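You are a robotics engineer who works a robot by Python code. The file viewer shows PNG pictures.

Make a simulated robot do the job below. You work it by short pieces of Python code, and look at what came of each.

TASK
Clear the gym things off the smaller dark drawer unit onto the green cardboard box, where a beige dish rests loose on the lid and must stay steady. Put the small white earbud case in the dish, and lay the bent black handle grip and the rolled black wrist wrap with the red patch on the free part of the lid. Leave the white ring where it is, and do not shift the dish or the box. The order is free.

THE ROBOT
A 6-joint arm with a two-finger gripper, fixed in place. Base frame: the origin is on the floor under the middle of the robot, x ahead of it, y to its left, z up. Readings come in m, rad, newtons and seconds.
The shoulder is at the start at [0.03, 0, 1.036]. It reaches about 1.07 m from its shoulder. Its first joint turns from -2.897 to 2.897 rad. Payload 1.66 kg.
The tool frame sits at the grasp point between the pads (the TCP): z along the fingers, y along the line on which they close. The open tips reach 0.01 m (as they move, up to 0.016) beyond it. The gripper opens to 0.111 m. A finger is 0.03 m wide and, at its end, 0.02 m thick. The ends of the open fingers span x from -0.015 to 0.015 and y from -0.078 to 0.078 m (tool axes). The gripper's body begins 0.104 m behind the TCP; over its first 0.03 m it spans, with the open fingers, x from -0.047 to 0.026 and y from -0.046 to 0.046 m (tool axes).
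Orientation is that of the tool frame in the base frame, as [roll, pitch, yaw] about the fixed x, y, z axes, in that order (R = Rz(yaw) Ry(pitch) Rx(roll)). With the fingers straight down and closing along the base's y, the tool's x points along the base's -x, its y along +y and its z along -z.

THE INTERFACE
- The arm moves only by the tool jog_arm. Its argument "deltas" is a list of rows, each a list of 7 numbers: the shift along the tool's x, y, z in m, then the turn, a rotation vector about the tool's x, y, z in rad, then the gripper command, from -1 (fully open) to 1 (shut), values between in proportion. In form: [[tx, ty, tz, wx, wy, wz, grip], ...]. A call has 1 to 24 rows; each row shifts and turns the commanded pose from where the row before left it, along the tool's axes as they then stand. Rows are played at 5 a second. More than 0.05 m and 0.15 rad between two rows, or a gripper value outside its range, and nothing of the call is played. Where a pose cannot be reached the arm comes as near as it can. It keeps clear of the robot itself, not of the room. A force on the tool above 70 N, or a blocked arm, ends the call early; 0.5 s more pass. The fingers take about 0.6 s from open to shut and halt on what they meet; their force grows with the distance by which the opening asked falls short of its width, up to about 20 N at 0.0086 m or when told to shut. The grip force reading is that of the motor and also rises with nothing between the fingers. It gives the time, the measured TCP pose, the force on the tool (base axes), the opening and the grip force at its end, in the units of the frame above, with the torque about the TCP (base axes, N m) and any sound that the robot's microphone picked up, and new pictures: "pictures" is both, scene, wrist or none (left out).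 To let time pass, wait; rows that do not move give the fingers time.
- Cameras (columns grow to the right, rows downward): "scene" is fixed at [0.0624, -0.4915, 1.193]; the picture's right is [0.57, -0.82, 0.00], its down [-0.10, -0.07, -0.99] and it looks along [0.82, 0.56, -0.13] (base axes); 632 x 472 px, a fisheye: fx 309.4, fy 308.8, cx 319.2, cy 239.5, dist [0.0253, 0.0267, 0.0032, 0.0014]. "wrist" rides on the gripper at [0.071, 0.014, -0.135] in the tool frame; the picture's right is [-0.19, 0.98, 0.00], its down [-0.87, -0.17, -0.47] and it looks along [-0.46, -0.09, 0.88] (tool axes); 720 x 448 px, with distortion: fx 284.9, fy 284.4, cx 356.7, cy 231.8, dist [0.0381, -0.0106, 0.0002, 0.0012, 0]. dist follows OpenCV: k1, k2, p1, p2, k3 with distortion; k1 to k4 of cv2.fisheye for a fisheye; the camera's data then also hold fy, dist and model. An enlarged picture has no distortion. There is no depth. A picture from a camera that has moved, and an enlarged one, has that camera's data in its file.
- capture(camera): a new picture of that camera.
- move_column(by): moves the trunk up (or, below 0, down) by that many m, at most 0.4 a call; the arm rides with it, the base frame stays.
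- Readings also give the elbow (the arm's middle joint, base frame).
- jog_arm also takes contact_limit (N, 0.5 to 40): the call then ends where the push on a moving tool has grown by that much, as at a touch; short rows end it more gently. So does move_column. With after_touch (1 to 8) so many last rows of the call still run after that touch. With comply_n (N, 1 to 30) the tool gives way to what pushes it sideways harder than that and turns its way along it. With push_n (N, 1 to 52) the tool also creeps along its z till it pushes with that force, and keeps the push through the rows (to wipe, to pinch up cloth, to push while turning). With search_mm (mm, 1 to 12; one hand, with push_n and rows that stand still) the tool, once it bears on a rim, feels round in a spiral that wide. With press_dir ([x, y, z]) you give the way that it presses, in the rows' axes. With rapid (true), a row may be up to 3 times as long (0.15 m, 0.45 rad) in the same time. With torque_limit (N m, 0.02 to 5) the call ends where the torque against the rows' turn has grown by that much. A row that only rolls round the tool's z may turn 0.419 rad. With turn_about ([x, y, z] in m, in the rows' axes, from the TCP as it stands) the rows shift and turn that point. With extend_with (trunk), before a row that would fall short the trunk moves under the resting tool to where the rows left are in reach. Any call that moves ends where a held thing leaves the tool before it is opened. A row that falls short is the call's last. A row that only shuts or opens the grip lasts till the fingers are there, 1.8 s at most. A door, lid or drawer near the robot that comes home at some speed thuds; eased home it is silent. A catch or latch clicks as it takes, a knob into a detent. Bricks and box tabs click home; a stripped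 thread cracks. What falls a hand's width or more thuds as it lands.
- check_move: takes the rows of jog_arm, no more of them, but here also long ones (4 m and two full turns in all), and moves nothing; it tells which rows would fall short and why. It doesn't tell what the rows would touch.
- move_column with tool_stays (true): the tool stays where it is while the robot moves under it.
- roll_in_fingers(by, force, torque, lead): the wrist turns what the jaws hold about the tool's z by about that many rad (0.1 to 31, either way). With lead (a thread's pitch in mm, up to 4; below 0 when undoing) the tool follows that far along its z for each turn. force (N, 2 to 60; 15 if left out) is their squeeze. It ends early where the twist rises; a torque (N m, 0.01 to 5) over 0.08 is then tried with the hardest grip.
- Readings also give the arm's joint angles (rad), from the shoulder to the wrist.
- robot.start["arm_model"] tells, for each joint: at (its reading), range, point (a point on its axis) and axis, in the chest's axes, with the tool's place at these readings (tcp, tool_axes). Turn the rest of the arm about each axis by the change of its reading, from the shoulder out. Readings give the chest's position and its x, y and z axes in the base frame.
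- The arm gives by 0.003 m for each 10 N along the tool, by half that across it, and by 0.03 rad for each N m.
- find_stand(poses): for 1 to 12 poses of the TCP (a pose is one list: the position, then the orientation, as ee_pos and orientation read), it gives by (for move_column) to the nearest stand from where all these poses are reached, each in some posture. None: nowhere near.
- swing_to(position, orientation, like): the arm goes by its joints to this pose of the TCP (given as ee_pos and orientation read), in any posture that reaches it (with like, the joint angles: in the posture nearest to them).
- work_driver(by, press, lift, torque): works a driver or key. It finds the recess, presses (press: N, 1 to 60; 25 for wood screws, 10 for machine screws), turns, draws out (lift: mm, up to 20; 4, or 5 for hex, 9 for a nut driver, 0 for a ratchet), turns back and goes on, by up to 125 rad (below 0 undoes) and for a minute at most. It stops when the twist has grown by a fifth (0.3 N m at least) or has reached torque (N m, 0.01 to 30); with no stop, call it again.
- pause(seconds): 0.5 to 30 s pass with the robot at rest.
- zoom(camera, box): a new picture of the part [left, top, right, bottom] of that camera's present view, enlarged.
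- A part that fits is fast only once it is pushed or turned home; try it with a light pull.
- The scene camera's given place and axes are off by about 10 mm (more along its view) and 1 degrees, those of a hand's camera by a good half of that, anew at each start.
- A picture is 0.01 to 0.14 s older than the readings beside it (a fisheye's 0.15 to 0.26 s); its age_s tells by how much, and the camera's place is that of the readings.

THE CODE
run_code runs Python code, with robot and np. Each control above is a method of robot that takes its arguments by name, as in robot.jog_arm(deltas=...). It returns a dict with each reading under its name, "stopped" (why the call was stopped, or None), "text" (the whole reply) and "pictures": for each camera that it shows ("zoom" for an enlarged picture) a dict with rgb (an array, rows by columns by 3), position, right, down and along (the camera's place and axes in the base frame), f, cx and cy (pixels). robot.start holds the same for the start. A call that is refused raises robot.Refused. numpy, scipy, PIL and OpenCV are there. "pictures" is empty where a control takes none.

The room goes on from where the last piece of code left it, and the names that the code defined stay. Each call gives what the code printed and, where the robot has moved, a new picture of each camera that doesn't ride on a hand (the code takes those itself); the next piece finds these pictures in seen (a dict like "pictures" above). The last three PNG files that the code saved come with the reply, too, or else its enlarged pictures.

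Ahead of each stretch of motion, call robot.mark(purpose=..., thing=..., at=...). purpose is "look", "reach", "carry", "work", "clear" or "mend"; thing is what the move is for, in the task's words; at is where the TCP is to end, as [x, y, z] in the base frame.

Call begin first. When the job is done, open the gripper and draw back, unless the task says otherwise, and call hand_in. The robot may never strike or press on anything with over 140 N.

Request:
begin()

```text
The code runs in /workdir/runs/start0.
time_s: 0.0
ee_pos: [0.2633, 0.3169, 0.8521]
orientation: [-3.141, 0.0, 3.141]
wrist_force: [0.5, 0.9, 0.4]
torque: [-0.01, 0.02, -0.01]
opening: 0.111
finger_force: 0.0
joint angles: [-0.935, 0.293, 0.0, 2.578, 0.0, 1.571, 0.935]
elbow: [0.0929, 0.0884, 1.3915]
trunk travel left (down, up): [-0.033, 0.557]
chest position: [0.0011, -0.0007, 1.0353]
chest axes: [[1.0, 0.0, 0.0], [0.0, 1.0, 0.0], [0.0, 0.0, 1.0]]
at 0 s; pictures: scene
```

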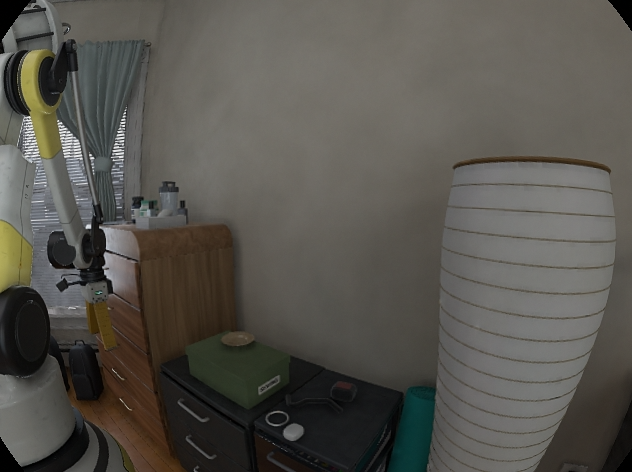

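```python
print({k:v for k,v in robot.start.items() if k not in('pictures',)})
from PIL import Image
z=robot.zoom(camera='scene',box=[170,310,410,470]); print(z['text']); Image.fromarray(z['pictures']['zoom']['rgb']).save('z1.png')
z2=robot.zoom(camera='scene',box=[255,365,375,455]); Image.fromarray(z2['pictures']['zoom']['rgb']).save('z2.png')
w=robot.capture(camera='wrist'); Image.fromarray(w['pictures']['wrist']['rgb']).save('w.png')
for p in (z['pictures']['zoom'],z2['pictures']['zoom'],w['pictures']['wrist']): print({k:(v if k!='rgb' else v.shape) for k,v in p.items()})
```

```text
{'stopped': None, 'text': 'time_s: 0.0\nee_pos: [0.2633, 0.3169, 0.8521]\norientation: [-3.141, 0.0, 3.141]\nwrist_force: [0.5, 0.9, 0.4]\ntorque: [-0.01, 0.02, -0.01]\nopening: 0.111\nfinger_force: 0.0\njoint angles: [-0.935, 0.293, 0.0, 2.578, 0.0, 1.571, 0.935]\nelbow: [0.0929, 0.0884, 1.3915]\ntrunk travel left (down, up): [-0.033, 0.557]\nchest position: [0.0011, -0.0007, 1.0353]\nchest axes: [[1.0, 0.0, 0.0], [0.0, 1.0, 0.0], [0.0, 0.0, 1.0]]', 'time_s': 0.0, 'ee_pos': [0.2633, 0.3169, 0.8521], 'orientation': [-3.141, 0.0, 3.141], 'wrist_force': [0.5, 0.9, 0.4], 'torque': [-0.01, 0.02, -0.01], 'opening': 0.111, 'finger_force': 0.0, 'joint angles': [-0.935, 0.293, 0.0, 2.578, 0.0, 1.571, 0.935], 'elbow': [0.0929, 0.0884, 1.3915], 'trunk travel left (down, up)': [-0.033, 0.557], 'chest position': [0.0011, -0.0007, 1.0353], 'chest axes': [[1.0, 0.0, 0.0], [0.0, 1.0, 0.0], [0.0, 0.0, 1.0]], 'arm_model': {'at': [-0.93619, 0.29356, 0.0, 2.57768, 0.0, 1.5708, 0.93619], 'range': [[-2.86234, 2.86234], [-0.90757, 1.46608], [0.0, 0.0], [0.48869, 2.9147], [-2.86234, 2.86234], [-2.00713, 2.00713], [-3.00197, 3.00197]], 'point': [[0.03, 0.0, -0.1675], [0.03, 0.0, 0.0], [0.0493, 0.0262, 0.1075],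 [0.0942, 0.0873, 0.3584], [0.2037, 0.236, 0.0663], [0.263, 0.3165, 0.0663], [0.263, 0.3165, 0.0013]], 'axis': [[0.0, 0.0, -1.0], [0.0, 0.0, 0.0], [0.0, 0.0, 0.0], [0.0, 0.0, 0.0], [0.5929, 0.8053, 0.0], [-0.8053, 0.5929, -0.0001], [0.0001, 0.0, -1.0]], 'slides': [False, False, False, False, False, False, False], 'tcp': [0.263, 0.3165, -0.1836], 'tool_axes': [[-1.0, 0.0, -0.0001], [0.0, 1.0, 0.0], [0.0001, 0.0, -1.0]]}}
2.06 times; it has an f, cx and cy of its own
{'position': array([ 0.0624, -0.4915,  1.193 ]), 'right': array([ 0.5654, -0.8248,  0.    ]), 'down': array([-0.1043, -0.0715, -0.992 ]), 'along': array([ 0.8182,  0.5608, -0.1264]), 'f': 637.5, 'cx': 400.6, 'cy': -68.5, 'age_s': 0.22, 'rgb': (632, 632, 3)}
{'position': array([ 0.0624, -0.4915,  1.193 ]), 'right': array([ 0.5654, -0.8248,  0.    ]), 'down': array([-0.1043, -0.0715, -0.992 ]), 'along': array([ 0.8182,  0.5608, -0.1264]), 'f': 1373.4, 'cx': 338.5, 'cy': -547.8, 'age_s': 0.22, 'rgb': (632, 632, 3)}
{'position': array([0.191 , 0.3302, 0.9881]), 'right': array([0.1896, 0.9819, 0.0012]), 'down': array([ 0.8657, -0.1678,  0.4716]), 'along': array([ 0.4633, -0.0883, -0.8818]), 'f': 284.9, 'cx': 356.7, 'cy': 231.8, 'fy': 284.4, 'dist': array([ 0.0381, -0.0106,  0.0002,  0.0012,  0.    ]), 'model': 'radial', 'age_s': 0.025, 'rgb': (448, 720, 3)}
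at 0 s; pictures: z1.png, z2.png, w.png
```

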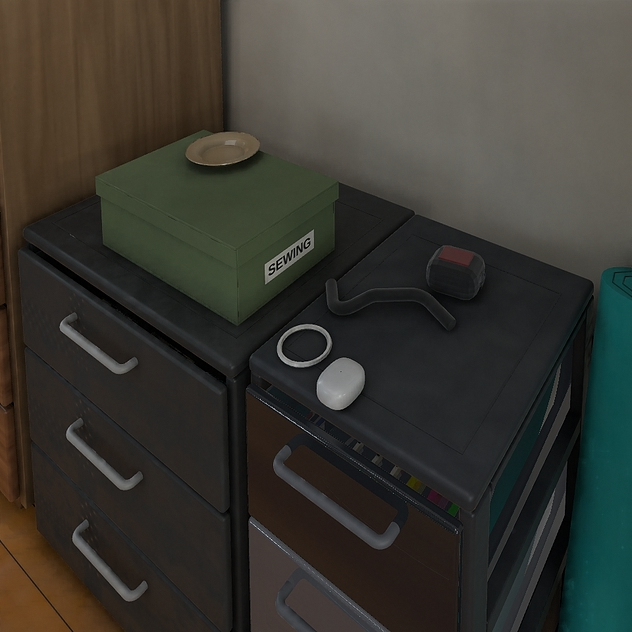

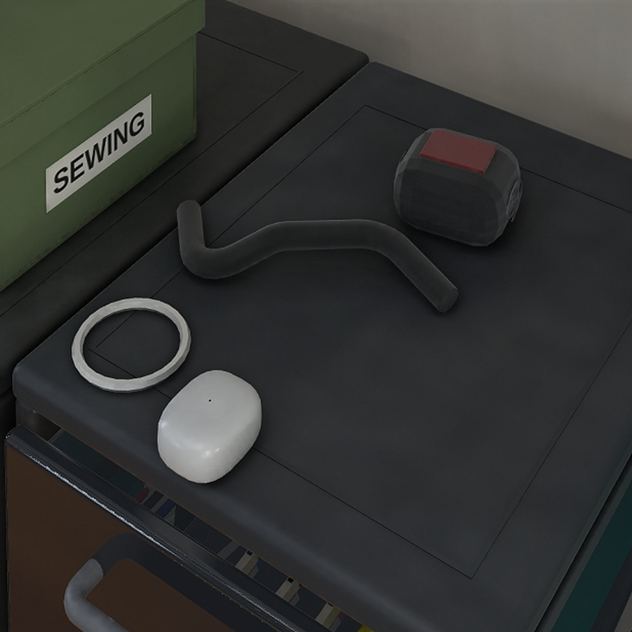

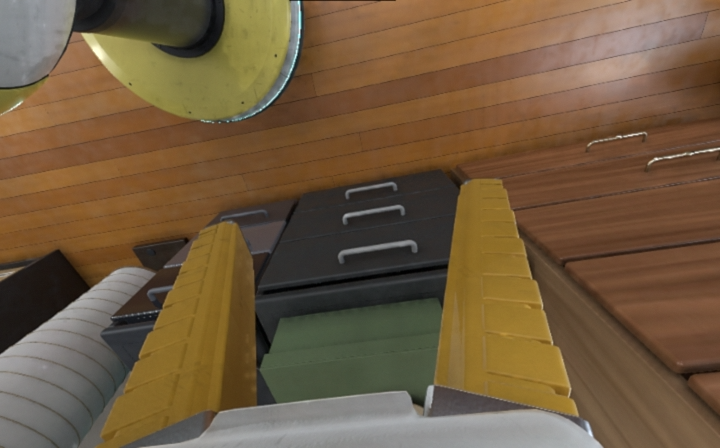

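```python
import cv2
from scipy.spatial.transform import Rotation as Rot
def Z(cam,box,name=None,gain=1.0,gamma=1.0):
    p=robot.zoom(camera=cam,box=box)['pictures']['zoom']
    if name: save(p,name,gain,gamma)
    return p
def save(p,name,gain=1.0,gamma=1.0):
    a=np.clip(((p['rgb']/255.)**gamma)*gain,0,1)
    Image.fromarray((a*255).astype(np.uint8)).save(name)
def ray(p,u,v):
    if 'dist' in p:
        K=np.array([[p['f'],0,p['cx']],[0,p.get('fy',p['f']),p['cy']],[0,0,1.]])
        pt=np.array([[[u,v]]],float)
        if 'fish' in p['model']: x,y=cv2.fisheye.undistortPoints(pt,K,np.array(p['dist']))[0,0]
        else: x,y=cv2.undistortPoints(pt,K,np.array(p['dist']))[0,0]
    else: x,y=(u-p['cx'])/p['f'],(v-p['cy'])/p['f']
    d=p['along']+x*p['right']+y*p['down']
    return np.array(p['position']),d/np.linalg.norm(d)
def onz(p,u,v,z):
    o,d=ray(p,u,v); return o+d*(z-o[2])/d[2]
def tri(*rs):
    A=np.zeros((3,3));b=np.zeros(3)
    for o,d in rs:
        M=np.eye(3)-np.outer(d,d);A+=M;b+=M@o
    x=np.linalg.solve(A,b)
    return x,[np.linalg.norm(np.cross(x-o,d)) for o,d in rs]
def proj(p,X):
    d=np.array(X)-p['position']; x=d@p['right']/(d@p['along']); y=d@p['down']/(d@p['along'])
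    if 'dist' in p:
        K=np.array([[p['f'],0,p['cx']],[0,p.get('fy',p['f']),p['cy']],[0,0,1.]])
        if 'fish' in p['model']: return cv2.fisheye.distortPoints(np.array([[[x,y]]]),K,np.array(p['dist']))[0,0]
        return cv2.projectPoints(np.array([[x,y,1.]]),np.zeros(3),np.zeros(3),K,np.array(p['dist']))[0][0,0]
    return np.array([p['cx']+p['f']*x,p['cy']+p['f']*y])
np.set_printoptions(precision=4,suppress=True)
S1=z['pictures']['zoom']; S2=z2['pictures']['zoom']
W1=Z('wrist',[240,200,470,430],'a.png',1.2,0.75)
W2=Z('wrist',[90,190,290,390],'b.png',1.2,0.75)
S3=Z('scene',[178,312,298,422],'c.png',1.2,0.75)
```

```text
at 0 s; pictures: a.png, b.png, c.png
```

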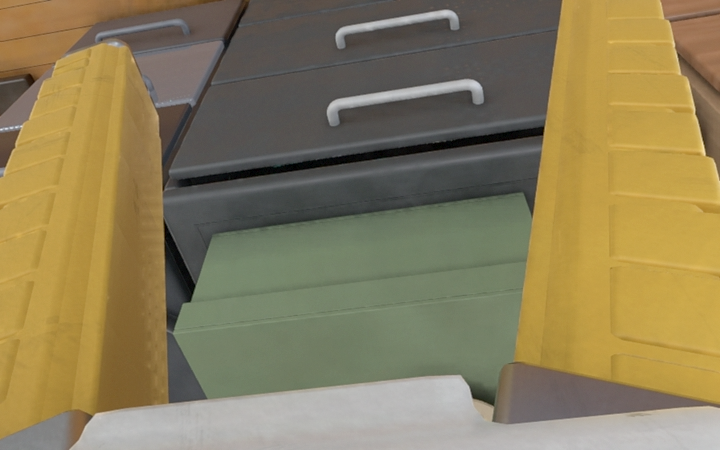

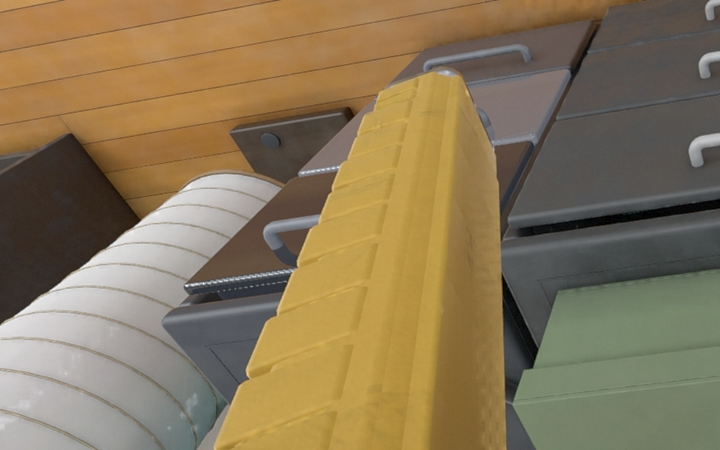

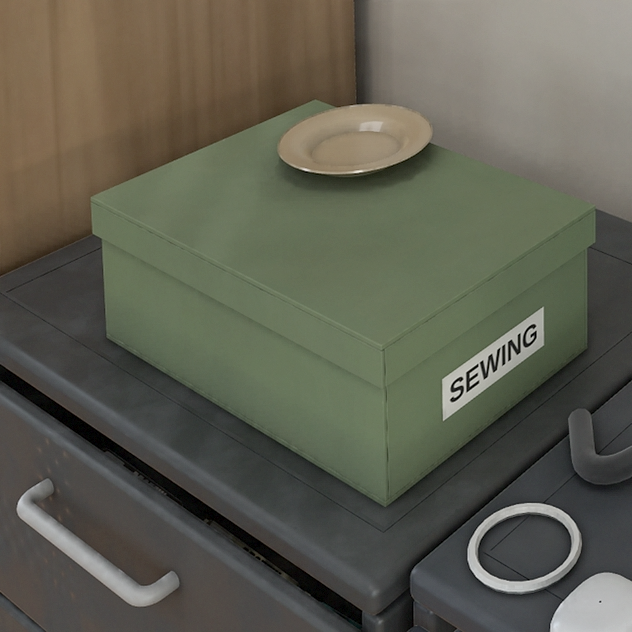

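```python
prs={'lid near top':((385,347),(174,332)),'lid near low':((385,387),(183,304)),'box near bot':((386,506),(212,234)),'box left bot':((107,337),(523,193)),
'h1':((45,487),(478,100)),'h2':((172,581),(334,123))}
for k,(a,b) in prs.items(): print(k,tri(ray(S3,*a),ray(W1,*b)))
print('drawer corner',tri(ray(S1,460,524),ray(W2,186,287)))
print('top corner',tri(ray(S1,478,497),ray(W2,165,322)))
```

```text
lid near top (array([0.5627, 0.1033, 0.6903]), [np.float64(0.0023014471717609747), np.float64(0.002301447171761043)])
lid near low (array([0.5618, 0.1036, 0.6644]), [np.float64(0.0022709928080411747), np.float64(0.002270992808041111)])
box near bot (array([0.5636, 0.1084, 0.5821]), [np.float64(0.0015016246597099835), np.float64(0.0015016246597097521)])
box left bot (array([0.56  , 0.4078, 0.5886]), [np.float64(0.0009840245002382723), np.float64(0.0009840245002382575)])
h1 (array([0.497 , 0.3852, 0.5185]), [np.float64(0.0019525909351643597), np.float64(0.001952590935164333)])
h2 (array([0.5005, 0.2404, 0.5139]), [np.float64(0.0012144168285149201), np.float64(0.0012144168285148998)])
drawer corner (array([ 0.5263, -0.2387,  0.5545]), [np.float64(0.00600294578855815), np.float64(0.006002945788558199)])
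top corner (array([ 0.5417, -0.25  ,  0.578 ]), [np.float64(0.004841672598643465), np.float64(0.004841672598643525)])
at 0 s; pictures: none, as the robot has not moved
```

```python
for k,uv in {'lidN':(385,347),'lidL':(91,197),'lidF':(316,100),'lidR':(596,208)}.items(): print(k,onz(S3,*uv,0.692))
for uv in [(278,150),(433,130),(355,140),(350,175),(360,104)]: print('dish',onz(S3,*uv,0.707))
for k,uv,zz in [('case',(210,425),.595),('ring',(131,345),.583),('h0',(189,208),.59),('h1',(200,264),.59),('h2',(280,236),.59),('h3',(380,235),.59),('h4',(447,298),.59),('wrap',(457,188),.61),('patch',(458,151),.638),('c0',(15,380),.58),('c1',(372,63),.58)]: print(k,onz(S2,*uv,zz))
print(onz(S1,590,283,.58),onz(S1,478,497,.58))
S4=Z('scene',[262,400,316,450],'a.png',1.1,0.8)
S5=Z('scene',[280,368,364,425],'b.png',1.6,0.7)
S6=Z('scene',[215,320,265,360],'c.png',1.2,0.8)
```

```text
lidN [0.5642 0.1035 0.692 ]
lidL [0.5631 0.4244 0.692 ]
lidF [0.7665 0.4221 0.692 ]
lidR [0.7639 0.1033 0.692 ]
dish [0.6704 0.3459 0.707 ]
dish [0.7625 0.2718 0.707 ]
dish [0.7155 0.3098 0.707 ]
dish [0.6757 0.2682 0.707 ]
dish [0.7613 0.3579 0.707 ]
case [ 0.5611 -0.0679  0.595 ]
ring [0.5883 0.0138 0.583 ]
h0 [0.6896 0.0567 0.59  ]
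h1 [0.6542 0.0176 0.59  ]
h2 [ 0.702  -0.0081  0.59  ]
h3 [ 0.7386 -0.0599  0.59  ]
h4 [ 0.7155 -0.1222  0.59  ]
wrap [ 0.7812 -0.0915  0.61  ]
patch [ 0.7785 -0.0935  0.638 ]
c0 [0.5354 0.0524 0.58  ]
c1 [0.9109 0.0581 0.58  ]
[ 0.9078 -0.2399  0.58  ] [ 0.5462 -0.2495  0.58  ]
at 0 s; pictures: a.png, b.png, c.png
```

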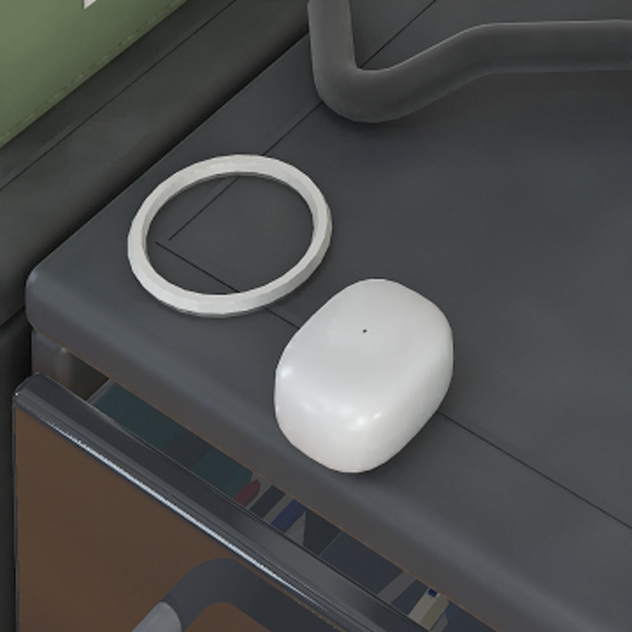

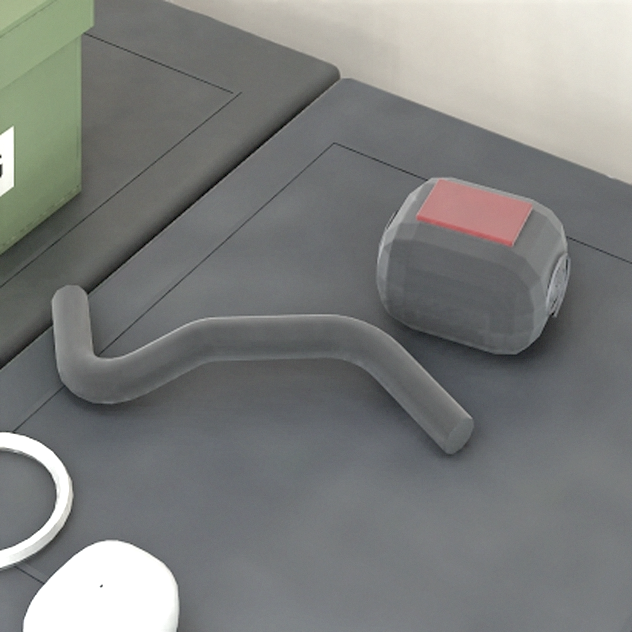

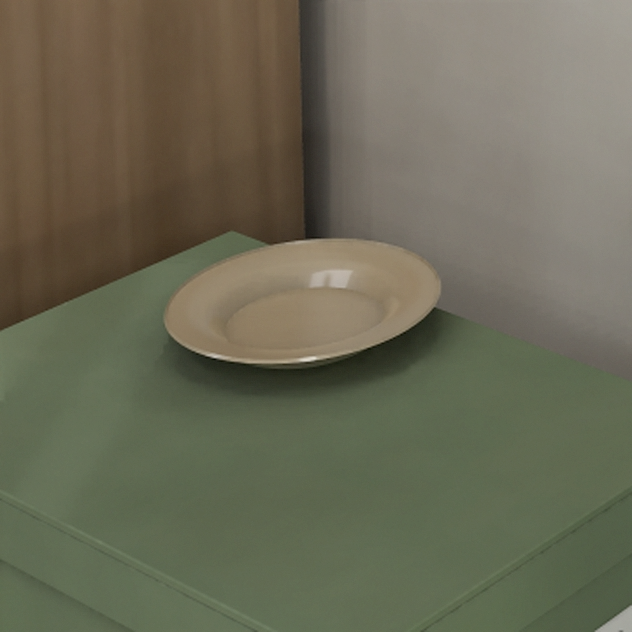

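```python
def projN(p,X):
    d=X-p['position']; w=d@p['along']; x=d@p['right']/w; y=d@p['down']/w
    if 'dist' in p:
        if 'fish' in p['model']:
            r=np.hypot(x,y);t=np.arctan(r);k=p['dist'];s=t*(1+k[0]*t**2+k[1]*t**4+k[2]*t**6+k[3]*t**8)/r; x=x*s;y=y*s
        else:
            k1,k2,p1,p2,k3=p['dist'];r2=x*x+y*y;s=1+k1*r2+k2*r2**2+k3*r2**3
            x,y=x*s+2*p1*x*y+p2*(r2+2*x*x),y*s+p1*(r2+2*y*y)+2*p2*x*y
    return p['cx']+p['f']*x,p['cy']+p.get('fy',p['f'])*y
def top(p,z,x0,x1,y0,y1,name,n=800,gain=1.3,gamma=.75,grid=.02):
    s=max(x1-x0,y1-y0)/n
    xs=np.arange(x1,x0,-s); ys=np.arange(y1,y0,-s)
    X=np.stack([*np.meshgrid(xs,ys,indexing='ij'),np.full((len(xs),len(ys)),z)],-1)
    u,v=projN(p,X)
    im=cv2.remap(p['rgb'],u.astype(np.float32),v.astype(np.float32),cv2.INTER_CUBIC)
    im=(np.clip((im/255.)**gamma*gain,0,1)*255).astype(np.uint8); ov=im.copy()
    for x in np.arange(np.ceil(x0/grid)*grid,x1,grid):
        r=int(round((x1-x)/s)); cv2.line(ov,(0,r),(im.shape[1],r),(0,255,255),1); cv2.putText(im,'%.2f'%x,(0,r),0,.4,(255,255,0),1)
    for y in np.arange(np.ceil(y0/grid)*grid,y1,grid):
        c=int(round((y1-y)/s)); cv2.line(ov,(c,0),(c,im.shape[0]),(0,255,255),1); cv2.putText(im,'%.2f'%y,(c,12),0,.4,(255,255,0),1)
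    Image.fromarray(cv2.addWeighted(im,.8,ov,.2,0)).save(name)
top(S2,.594,.5,.86,-.18,.1,'a.png')
top(S4,.594,.51,.65,-.12,.06,'b.png',gain=1)
def Rd(yaw): return Rot.from_euler('xyz',[np.pi,0,np.pi+yaw])
def P6(p,yaw): return list(p)+list(Rd(yaw).as_euler('xyz'))
print(robot.find_stand(poses=[P6([.56,-.068,.595],0),P6([.78,-.09,.61],0),P6([.78,-.09,.61],1.57),P6([.72,-.03,.6],-1),P6([.716,.31,.72],0),P6([.716,.31,.8],0)])['text'])
```

```text
by: None
at 0 s; pictures: scene, a.png, b.png
```

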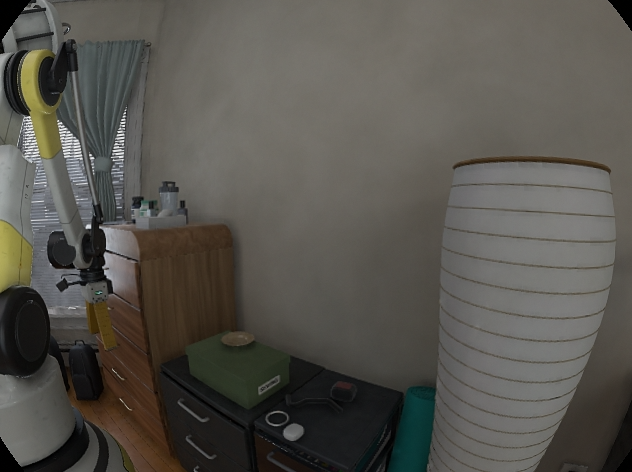

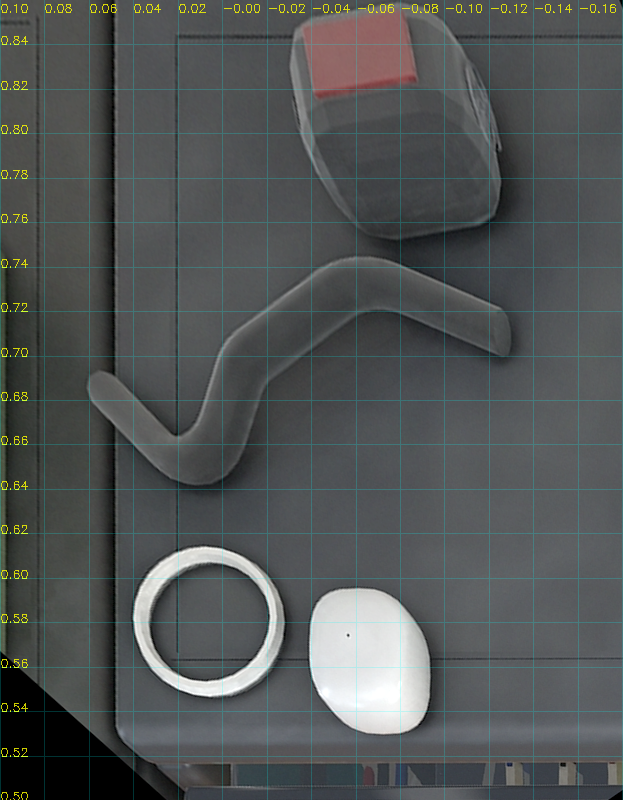

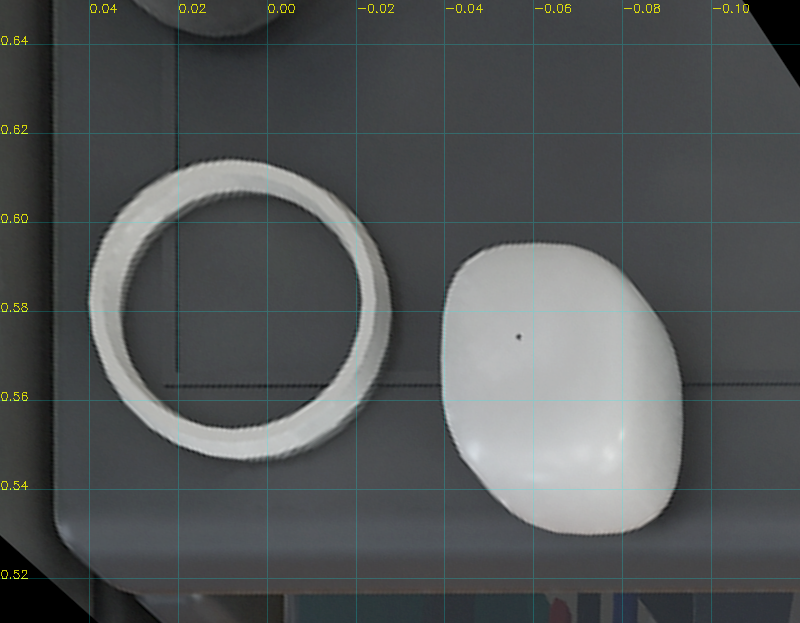

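```python
def RT(yaw,tilt=0,az=0):
    # fingers lean outward (toward azimuth az) by tilt
    return Rot.from_rotvec(tilt*np.array([np.sin(az),-np.cos(az),0]))*Rd(yaw)
def fs(p,R): return robot.find_stand(poses=[list(map(float,p))+list(map(float,R.as_euler('xyz')))])['by']
for nm,p,yaw in [('case',[.56,-.068,.595],0),('wrap',[.785,-.09,.61],0),('wrap90',[.785,-.09,.61],1.57),('wrap-90',[.785,-.09,.61],-1.4),('handle',[.72,-.03,.6],-1),('dish',[.716,.31,.72],0),('dishup',[.716,.31,.8],0),('lid',[.7,.17,.72],0)]:
    print(nm,[(t,fs(p,RT(yaw,t,np.arctan2(p[1],p[0]-.03)))) for t in (0,.1,.2,.3,.4,.5)])
```

```text
case [(0, 0.0), (0.1, None), (0.2, None), (0.3, None), (0.4, None), (0.5, None)]
wrap [(0, None), (0.1, 0.0), (0.2, 0.0), (0.3, 0.0), (0.4, 0.0), (0.5, 0.0)]
wrap90 [(0, None), (0.1, 0.0), (0.2, 0.0), (0.3, 0.0), (0.4, 0.0), (0.5, 0.0)]
wrap-90 [(0, None), (0.1, 0.0), (0.2, 0.0), (0.3, 0.0), (0.4, 0.0), (0.5, 0.0)]
handle [(0, 0.0), (0.1, 0.0), (0.2, 0.0), (0.3, 0.0), (0.4, 0.0), (0.5, 0.0)]
dish [(0, 0.0), (0.1, 0.0), (0.2, 0.0), (0.3, 0.0), (0.4, 0.0), (0.5, 0.0)]
dishup [(0, 0.0), (0.1, 0.0), (0.2, 0.0), (0.3, 0.0), (0.4, 0.0), (0.5, 0.0)]
lid [(0, 0.0), (0.1, 0.0), (0.2, 0.0), (0.3, 0.0), (0.4, 0.0), (0.5, 0.0)]
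at 0 s; pictures: scene
```

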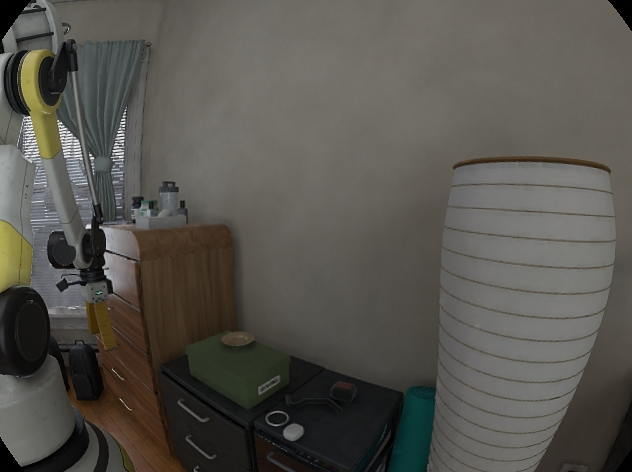

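```python
from scipy.spatial.transform import Slerp
st={'p':np.array(robot.start['ee_pos']),'R':Rot.from_euler('xyz',robot.start['orientation']),'g':-1.0}
def G(o): return float(np.clip(1-2*o/0.111,-1,1))
def upd(r):
    st['p']=np.array(r['ee_pos']); st['R']=Rot.from_euler('xyz',r['orientation']); st['r']=r
def show(r): print({k:r.get(k) for k in ('stopped','time_s','ee_pos','orientation','wrist_force','torque','opening','finger_force','joint angles')}, [l for l in r['text'].split('\n') if 'sound' in l.lower() or 'mean' in l.lower()])
def plan(pts,R=None,g=None,v=0.04,w=0.12,rr=(0,1),gr=(0,1),blend=0.04,nmin=2):
    P=[st['p']]+[np.array(p,float) for p in pts]; R=st['R'] if R is None else R; g=st['g'] if g is None else g
    D=[P[0]]
    for i in range(1,len(P)-1):
        a,b,c=P[i-1],P[i],P[i+1]; la,lc=np.linalg.norm(a-b),np.linalg.norm(c-b)
        A=b+(a-b)/la*min(blend,la/2); C=b+(c-b)/lc*min(blend,lc/2)
        D+=[(1-t)**2*A+2*t*(1-t)*b+t*t*C for t in np.linspace(0,1,12)]
    D.append(P[-1]); D=np.array(D); s=np.r_[0,np.cumsum(np.linalg.norm(np.diff(D,axis=0),axis=1))]; L=s[-1]
    ang=(st['R'].inv()*R).magnitude(); ta=.2
    n=max(nmin,int(np.ceil(max(L/v,ang/w/(rr[1]-rr[0]))/(1-ta))))
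    t=np.arange(1,n+1)/n
    u=np.where(t<ta,t*t/(2*ta),np.where(t>1-ta,1-ta-(1-t)**2/(2*ta),t-ta/2))/(1-ta)
    sl=Slerp([0,1],Rot.concatenate([st['R'],R])); rows=[]; p0,R0=st['p'],st['R']
    for ui in u:
        p=np.array([np.interp(ui*L,s,D[:,k]) for k in range(3)]); Ri=sl(float(np.clip((ui-rr[0])/(rr[1]-rr[0]),0,1)))
        gi=st['g']+(g-st['g'])*np.clip((ui-gr[0])/(gr[1]-gr[0]),0,1)
        rows.append([*map(float,R0.inv().apply(p-p0)),*map(float,(R0.inv()*Ri).as_rotvec()),float(gi)]); p0,R0=p,Ri
    return rows
def run(rows,**kw):
    assert len(rows)<=24,len(rows)
    r=robot.jog_arm(deltas=rows,**kw); upd(r); st['g']=rows[-1][6]; show(r); return r
def chk(rows): 
    t=robot.check_move(deltas=rows)['text']; print(len(rows),t); return t
rows=plan([[.45,.03,.80],[.56,-.068,.72]],Rd(0),blend=.12)
chk(rows)
```

```text
16 every row is in reach
at 0 s; pictures: scene
```

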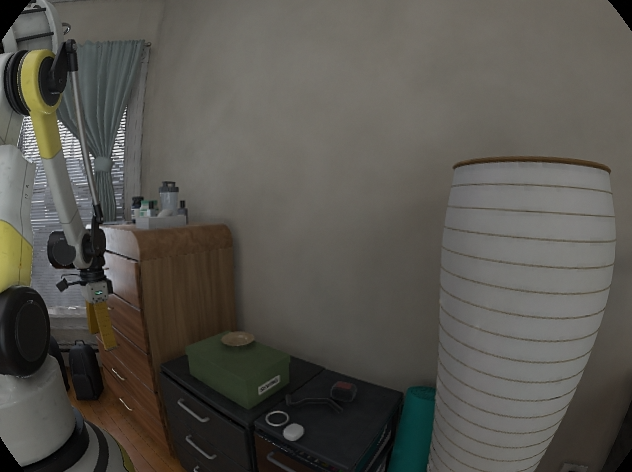

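```python
robot.mark(purpose='reach',thing='small white earbud case',at=[.56,-.068,.72])
r=run(rows)
A0=robot.capture(camera='wrist')['pictures']['wrist']; save(A0,'a.png',1.1,.8)
```

```text
{'stopped': None, 'time_s': 3.6, 'ee_pos': [0.5605, -0.069, 0.7209], 'orientation': [3.14, -0.001, 3.141], 'wrist_force': [0.8, -0.1, -0.1], 'torque': [0.0, 0.0, 0.03], 'opening': 0.111, 'finger_force': 0.0, 'joint angles': [0.131, 0.857, 0.0, 2.684, 0.0, 1.573, -0.131]} []
at 4 s; pictures: scene, a.png
```

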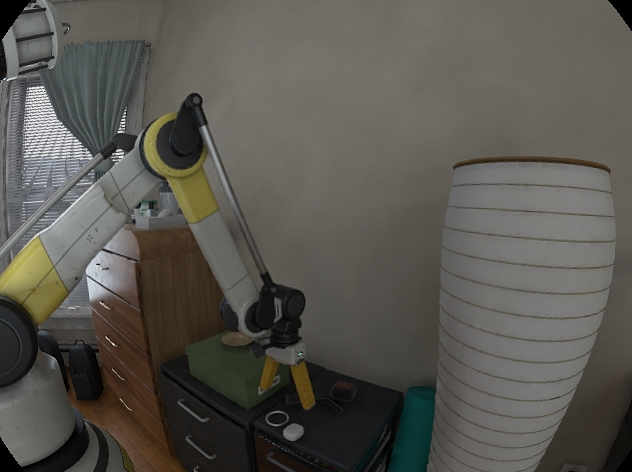

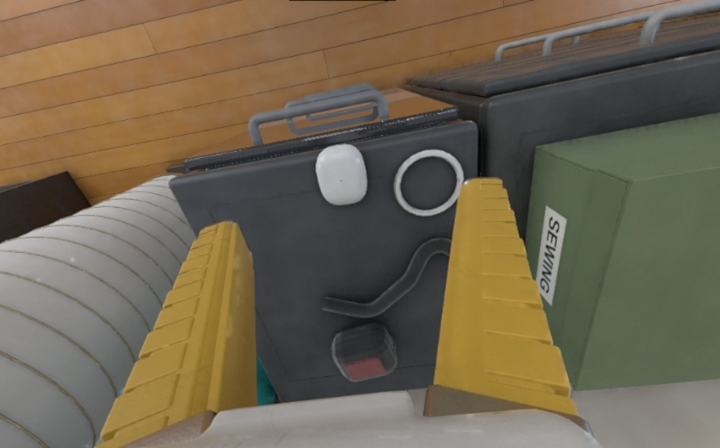

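```python
A1=Z('wrist',[300,120,480,232],'a.png',1,.9)
A2=Z('wrist',[270,228,490,392],'b.png',1.6,.7)
S7=Z('scene',[245,360,335,450],'c.png',1.2,.8)
```

```text
at 4 s; pictures: a.png, b.png, c.png
```

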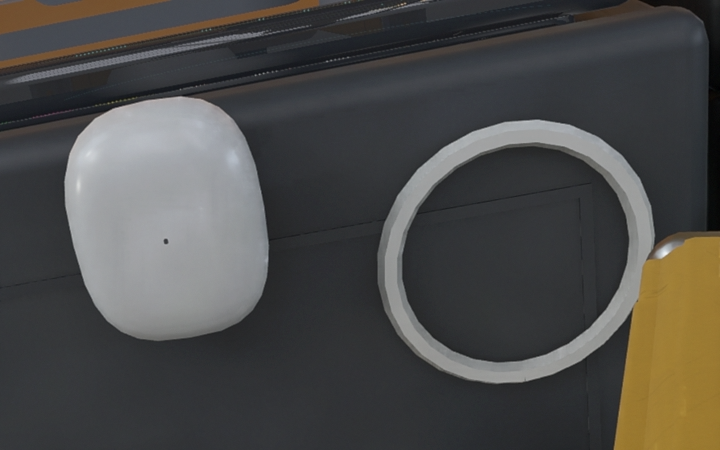

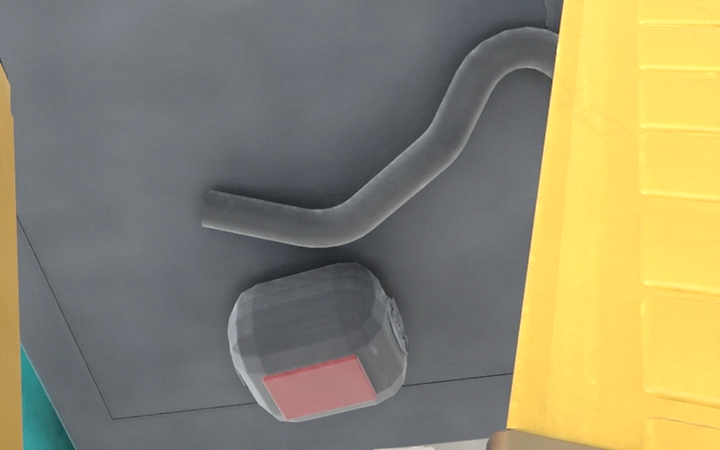

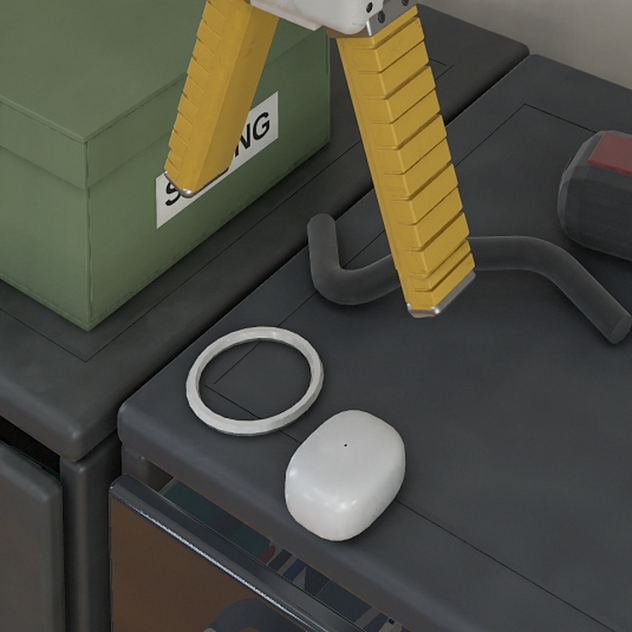

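```python
print('dot',tri(ray(S4,365,331),ray(A1,166,241.5)))
print('groove',tri(ray(S4,165,246),ray(A1,586,188)))
print('ring',tri(ray(S4,230,234),ray(A1,516,252)))
print('grooveFR',tri(ray(S1,561,294),ray(A2,112,418)))
for a,b in [((417,217),(356,355)),((512,243),(263,379)),((533,204),(286,419)),((440,180),(377,397))]: print('patch',tri(ray(S5,*a),ray(A2,*b)))
for a,b in [((460,436),(206,208)),((352,337),(335,228)),((200,340),(445,148)),((88,380),(520,47))]: print('handle',tri(ray(S5,*a),ray(A2,*b)))
print('lidN',tri(ray(S3,385,347),ray(A0,630,181)),tri(ray(W1,174,332),ray(A0,630,181)))
print('boxN',tri(ray(S3,386,506),ray(A0,536,146)),tri(ray(W1,212,234),ray(A0,536,146)))
print('lidR',tri(ray(S3,596,208),ray(A0,575,390)))
for s in (-1,1):
  for xx in (-.015,.015):
    for yy in (.0555,.078): print(s,xx,yy,proj(S7,st['p']+[xx,s*yy,-.01]),proj(A0,st['p']+[xx,s*yy,-.01]))
top(A1,.594,.51,.65,-.12,.06,'b.png',gain=1)
```

```text
dot (array([ 0.5562, -0.0799,  0.623 ]), [np.float64(0.006367269926752926), np.float64(0.0063672699267528455)])
groove (array([0.5718, 0.0168, 0.5917]), [np.float64(0.007402145499354606), np.float64(0.0074021454993547535)])
ring (array([ 0.5812, -0.0027,  0.5996]), [np.float64(0.006935725793841732), np.float64(0.006935725793841907)])
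grooveFR (array([ 0.8414, -0.2213,  0.5967]), [np.float64(0.00046698510584714534), np.float64(0.000466985105846919)])
patch (array([ 0.7488, -0.0834,  0.6503]), [np.float64(0.0015052010242031099), np.float64(0.0015052010242032393)])
patch (array([ 0.7594, -0.1224,  0.6476]), [np.float64(0.001281036622641571), np.float64(0.0012810366226414154)])
patch (array([ 0.7853, -0.1182,  0.6484]), [np.float64(0.0008607348950160036), np.float64(0.0008607348950159468)])
patch (array([ 0.7747, -0.0791,  0.6508]), [np.float64(0.0012128149756041652), np.float64(0.0012128149756039975)])
handle (array([ 0.6993, -0.1344,  0.6086]), [np.float64(0.0033782995578654257), np.float64(0.0033782995578654548)])
handle (array([ 0.7031, -0.0826,  0.6261]), [np.float64(0.003718978163520887), np.float64(0.003718978163521099)])
handle (array([ 0.667 , -0.0364,  0.6296]), [np.float64(0.006215181814313825), np.float64(0.006215181814313886)])
handle (array([ 0.6399, -0.0032,  0.6142]), [np.float64(0.006902344810398714), np.float64(0.006902344810398586)])
lidN (array([0.5805, 0.1129, 0.6759]), [np.float64(0.007566619433800779), np.float64(0.007566619433800831)]) (array([0.5762, 0.0966, 0.6808]), [np.float64(0.0035878023872736634), np.float64(0.003587802387273416)])
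boxN (array([0.5744, 0.107 , 0.5762]), [np.float64(0.008614420813712), np.float64(0.008614420813711984)]) (array([0.5786, 0.1017, 0.568 ]), [np.float64(0.0034316608808859245), np.float64(0.0034316608808859688)])
lidR (array([0.7068, 0.0548, 0.7316]), [np.float64(0.0010791952894734452), np.float64(0.0010791952894736172)])
-1 -0.015 0.0555 [423.1955 312.1835] [256.0964 214.7853]
-1 -0.015 0.078 [467.1399 334.8055] [217.9704 221.6398]
-1 0.015 0.0555 [464.9073 270.5597] [273.5775 258.7251]
-1 0.015 0.078 [508.0321 291.5786] [238.377  264.6594]
1 -0.015 0.0555 [228.8127 212.1174] [457.0402 178.0057]
1 -0.015 0.078 [193.4139 193.8946] [501.8705 169.658 ]
1 0.015 0.0555 [273.4288 177.234 ] [458.4452 227.8486]
1 0.015 0.078 [238.4318 160.1766] [499.3791 221.0749]
at 4 s; pictures: b.png
```

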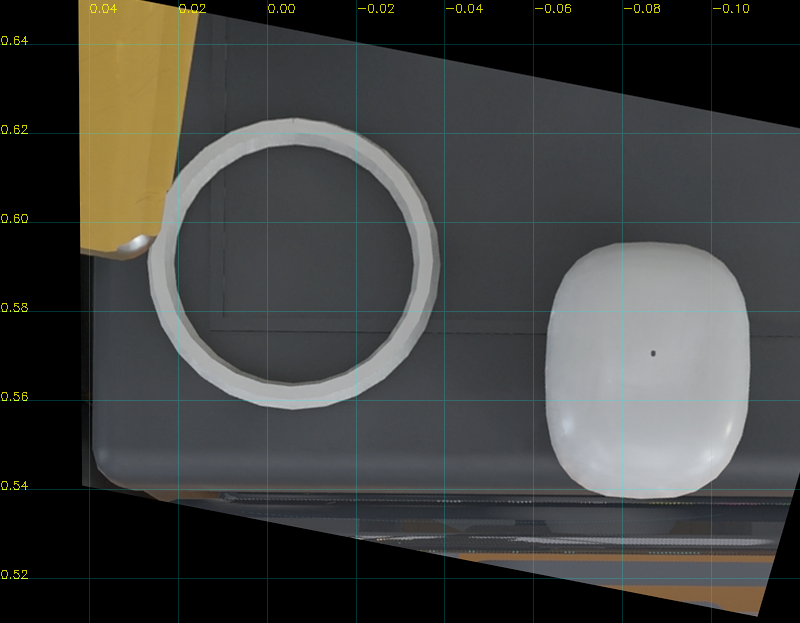

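```python
F1=Z('wrist',[180,205,276,265],'a.png',1,.9)
F2=Z('wrist',[435,160,531,220],'b.png',1,.9)
F3=Z('scene',[252,352,322,422],'c.png',1.3,.8)
PA=(st['p'].copy(),st['R'])
```

```text
at 4 s; pictures: a.png, b.png, c.png
```

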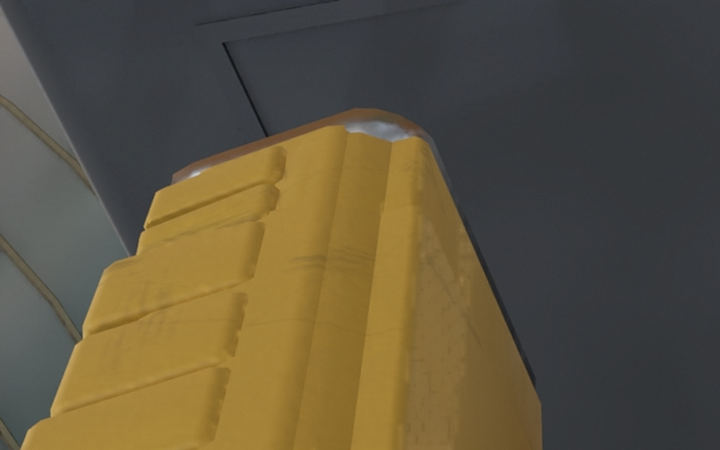

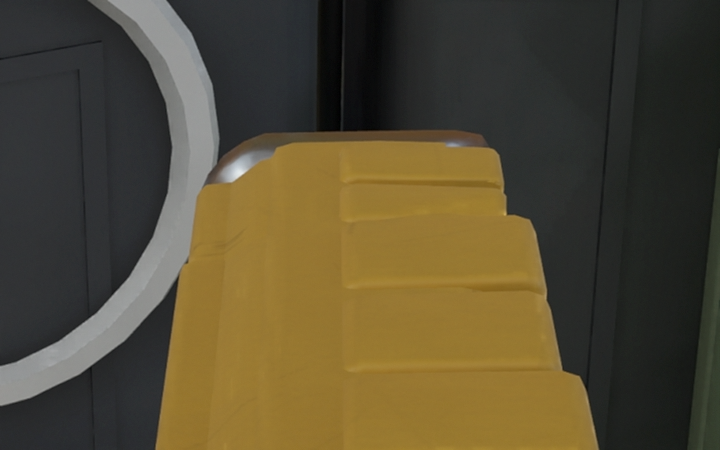

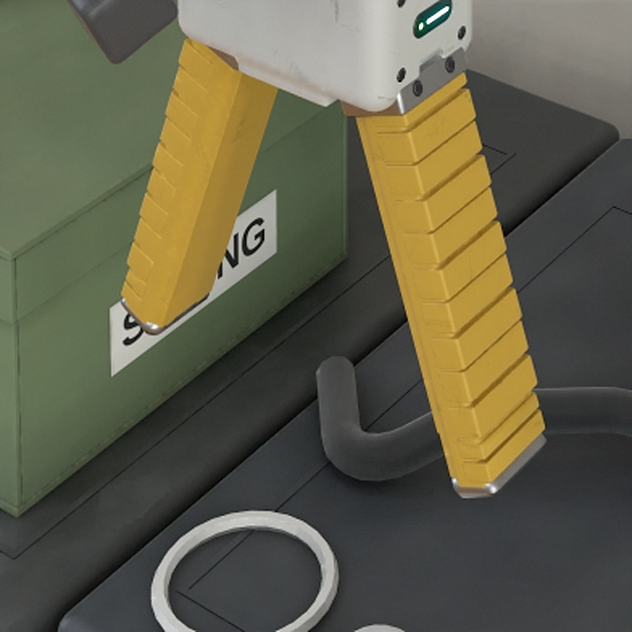

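```python
A3=Z('wrist',[490,125,680,325],'a.png',1.2,.8)
A4=Z('wrist',[150,70,500,240],'b.png',1.5,.7)
A5=Z('wrist',[470,0,720,130],'c.png',1.4,.7)
```

```text
at 4 s; pictures: a.png, b.png, c.png
```

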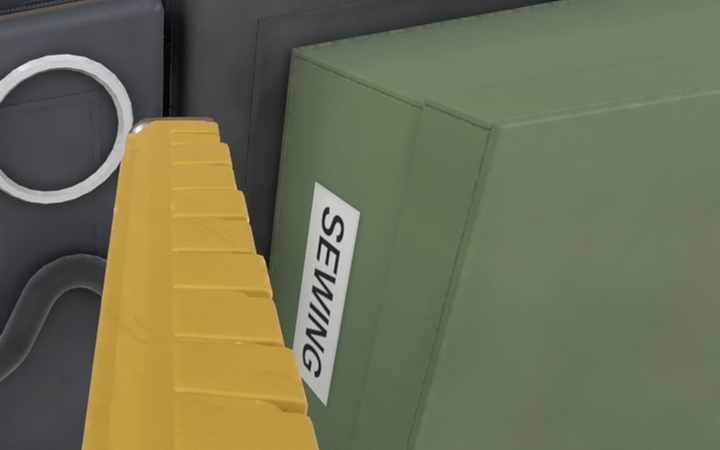

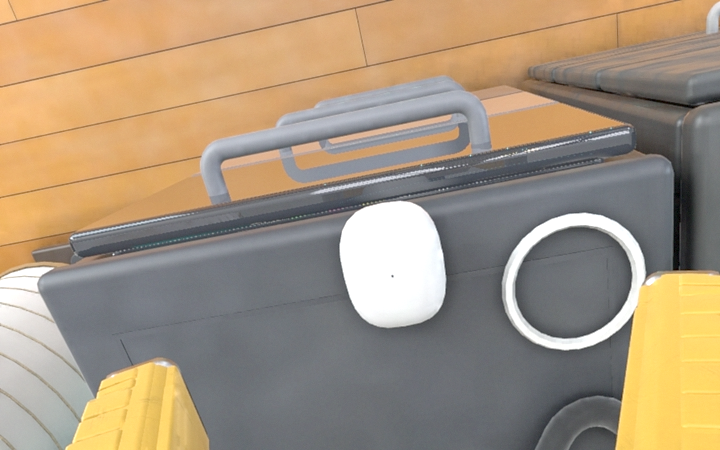

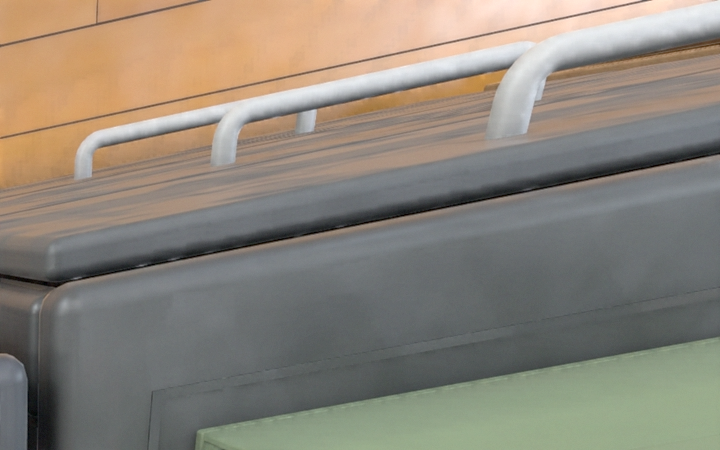

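```python
from scipy.optimize import least_squares
def isscene(p): return np.linalg.norm(p['position']-S1['position'])<1e-3
def cor(p,c=None):
    c=CAL if c is None else c; k=c[:6] if isscene(p) else c[6:12]
    M=np.stack([p['right'],p['down'],p['along']],1); q=dict(p); q['position']=p['position']+M@k[:3]
    M2=M@Rot.from_rotvec(k[3:]).as_matrix(); q['right'],q['down'],q['along']=M2.T; return q
OBS={'lidN':[(S3,385,347),(W1,174,332),(A3,496,126)],'lidNl':[(S3,385,387),(W1,183,304),(A3,425,99)],'boxN':[(S3,386,506),(W1,212,234),(A3,293,49)],
'boxL':[(S3,107,337),(W1,523,193)],'h1':[(S3,45,487),(W1,478,100)],'h2':[(S3,172,581),(W1,334,123),(A5,507,135)],
'l1':[(S3,442,379),(A3,360,212)],'l2':[(S3,443,421),(A3,316,181)],'l3':[(S3,544,307),(A3,326,405)],
'dot':[(S4,365,331),(A1,166,241.5)],'ring':[(S4,230,234),(A1,516,252)],
'p1':[(S5,417,217),(A2,356,355)],'p2':[(S5,512,243),(A2,263,379)],'p3':[(S5,533,204),(A2,286,419)],'p4':[(S5,440,180),(A2,377,397)],
'lidL':[(S3,91,197)],'lidF':[(S3,316,100)],'lidR':[(S3,596,208)],'gFR':[(S1,561,294),(A2,112,418)],'dc':[(S1,460,524),(W2,186,287),(A4,74,243)]}
def TP(P,x): return P[0]+P[1].apply(x)
def e2(p,u,v,X,c,s=0.0015):
    o,d=ray(cor(p,c),u,v); w=(X-o)/np.linalg.norm(X-o); return np.cross(w,d)/s
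def BA():
    names=list(OBS)
    X0=[tri(*[ray(*o) for o in OBS[n]])[0] if len(OBS[n])>1 else onz(*OBS[n][0],.69) for n in names]
    def res(x):
        c=x[:12]; f=x[12:18].reshape(2,3); X=dict(zip(names,x[18:].reshape(-1,3))); R=[]
        R+=list(c/np.array([.007,.007,.012,.012,.012,.012,.004,.004,.007,.007,.007,.007]))
        for n in names:
            for o in OBS[n]: R+=list(e2(*o,X[n],c))
        for k,obs in enumerate([[(F1,157,190,1,-1),(F2,498,150,1,1),(F3,487,483,1,-1),(F3,121,295,1,1),(F3,545,429,-1,-1)],[(F1,174,175,1,-1),(F2,484,134,1,1),(F3,492,492,1,-1),(F3,122,303,1,1),(F3,546,441,-1,-1)]]):
            for p,u,v,sx,sy in obs: R+=list(e2(p,u,v,TP(PA,f[k]*[sx,sy,1]),c,.002))
        R+=list((f[1]-[.0145,.077,.004])/[.001,.0015,.003])
        for a,b in [('lidN','lidL'),('lidN','lidF'),('lidN','lidR'),('boxN','boxL'),('l1','l3')]: R.append((X[a][2]-X[b][2])/.001)
        R+=list((X['lidN']+X['lidF']-X['lidL']-X['lidR'])/.001); R.append((X['lidL']-X['lidN'])@(X['lidR']-X['lidN'])/.0002)
        R+=list((X['lidN']-X['lidNl'])[:2]/.001)+list((X['l1']-X['l2'])[:2]/.001)
        R+=EXTRA(X,c)
        return np.array(R)
    s=least_squares(res,np.r_[np.zeros(12),.015,.077,0,.015,.077,.004,np.ravel(X0)],loss='soft_l1',x_scale=.01)
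    print('cost',s.cost,'cal',s.x[:12],'f',s.x[12:18]); X=dict(zip(names,s.x[18:].reshape(-1,3)))
    for n in names: print(n,X[n],[round(float(np.linalg.norm(e2(*o,X[n],s.x[:12]))),1) for o in OBS[n]])
    return s.x[:12],X
EXTRA=lambda X,c:[]
CAL,XX=BA()
top(cor(A1),XX['dot'][2]-.012,.51,.65,-.13,.05,'a.png',gain=1)
top(cor(S4),XX['dot'][2]-.012,.51,.65,-.13,.05,'b.png',gain=1)
```

```text
cost 10.81166948684769 cal [ 0.0022 -0.0004 -0.0097  0.0029  0.0119 -0.0088  0.0054 -0.0023  0.001
 -0.011  -0.002  -0.0099] f [0.0142 0.0777 0.0002 0.014  0.0781 0.0034]
lidN [0.5776 0.1013 0.6821] [1.4, 0.4, 0.5]
lidNl [0.5779 0.1012 0.655 ] [0.9, 0.2, 0.1]
boxN [0.5816 0.1056 0.5703] [0.0, 0.5, 0.3]
boxL [0.5821 0.4169 0.5703] [0.2, 0.1]
h1 [0.516  0.3917 0.4991] [0.4, 0.2]
h2 [0.5191 0.241  0.4972] [1.2, 0.2, 0.3]
l1 [0.6317 0.1055 0.6289] [0.2, 0.0]
l2 [0.6316 0.1055 0.599 ] [0.1, 0.0]
l3 [0.7321 0.1057 0.6289] [0.4, 0.1]
dot [ 0.5686 -0.081   0.607 ] [0.2, 0.1]
ring [0.595  0.0006 0.5819] [0.7, 0.2]
p1 [ 0.7861 -0.081   0.6253] [0.1, 0.0]
p2 [ 0.7937 -0.1239  0.626 ] [0.2, 0.1]
p3 [ 0.8226 -0.1191  0.6264] [0.3, 0.1]
p4 [ 0.8156 -0.0759  0.6255] [0.3, 0.1]
lidL [0.5798 0.4249 0.6822] [0.1]
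lidF [0.7888 0.4236 0.6822] [0.2]
lidR [0.7866 0.1    0.6822] [0.3]
gFR [ 0.8766 -0.2297  0.5771] [0.2, 0.1]
dc [ 0.5398 -0.2498  0.546 ] [2.8, 1.0, 0.1]
at 4 s; pictures: a.png, b.png
```

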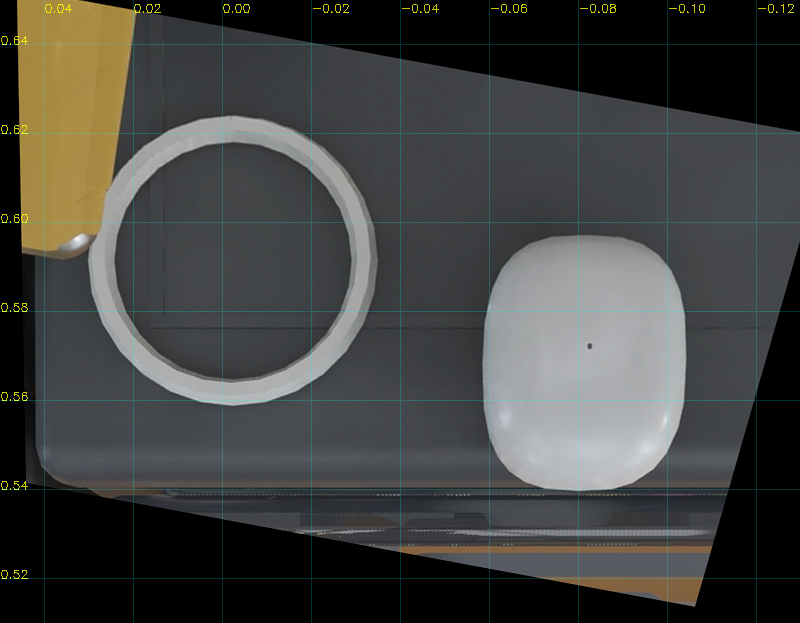

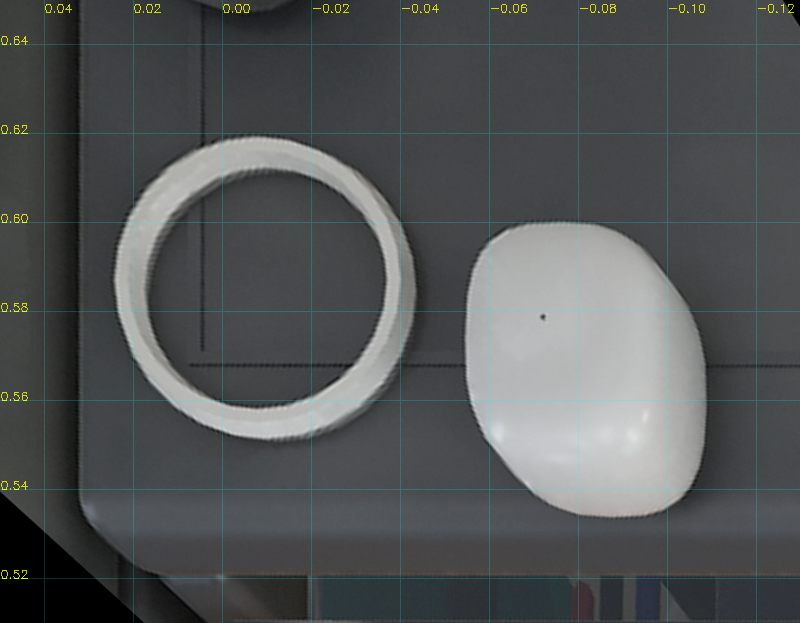

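```python
print(fs([.568,-.082,.596],Rd(0)))
robot.mark(purpose='reach',thing='small white earbud case',at=[.568,-.082,.635])
r=run(plan([[.568,-.082,.635]],Rd(0),G(.057),v=.02,gr=(0,.7)))
B0=robot.capture(camera='wrist')['pictures']['wrist']; save(B0,'a.png',1.1,.8)
B1=Z('wrist',[260,120,590,310],'b.png',1,.9)
S8=Z('scene',[255,380,335,455],'c.png',1.2,.8)
print(proj(cor(B1),XX['dot']),proj(cor(B1),XX['ring']))
```

```text
0.0
{'stopped': None, 'time_s': 5.2, 'ee_pos': [0.567, -0.0822, 0.634], 'orientation': [-3.141, 0.002, 3.141], 'wrist_force': [-0.1, -0.4, -0.5], 'torque': [-0.02, -0.03, -0.03], 'opening': 0.0573, 'finger_force': 1.2, 'joint angles': [0.154, 1.084, 0.0, 2.812, 0.0, 1.571, -0.154]} []
[200.5993 227.3011] [467.0802 225.4451]
at 5 s; pictures: scene, a.png, b.png, c.png
```

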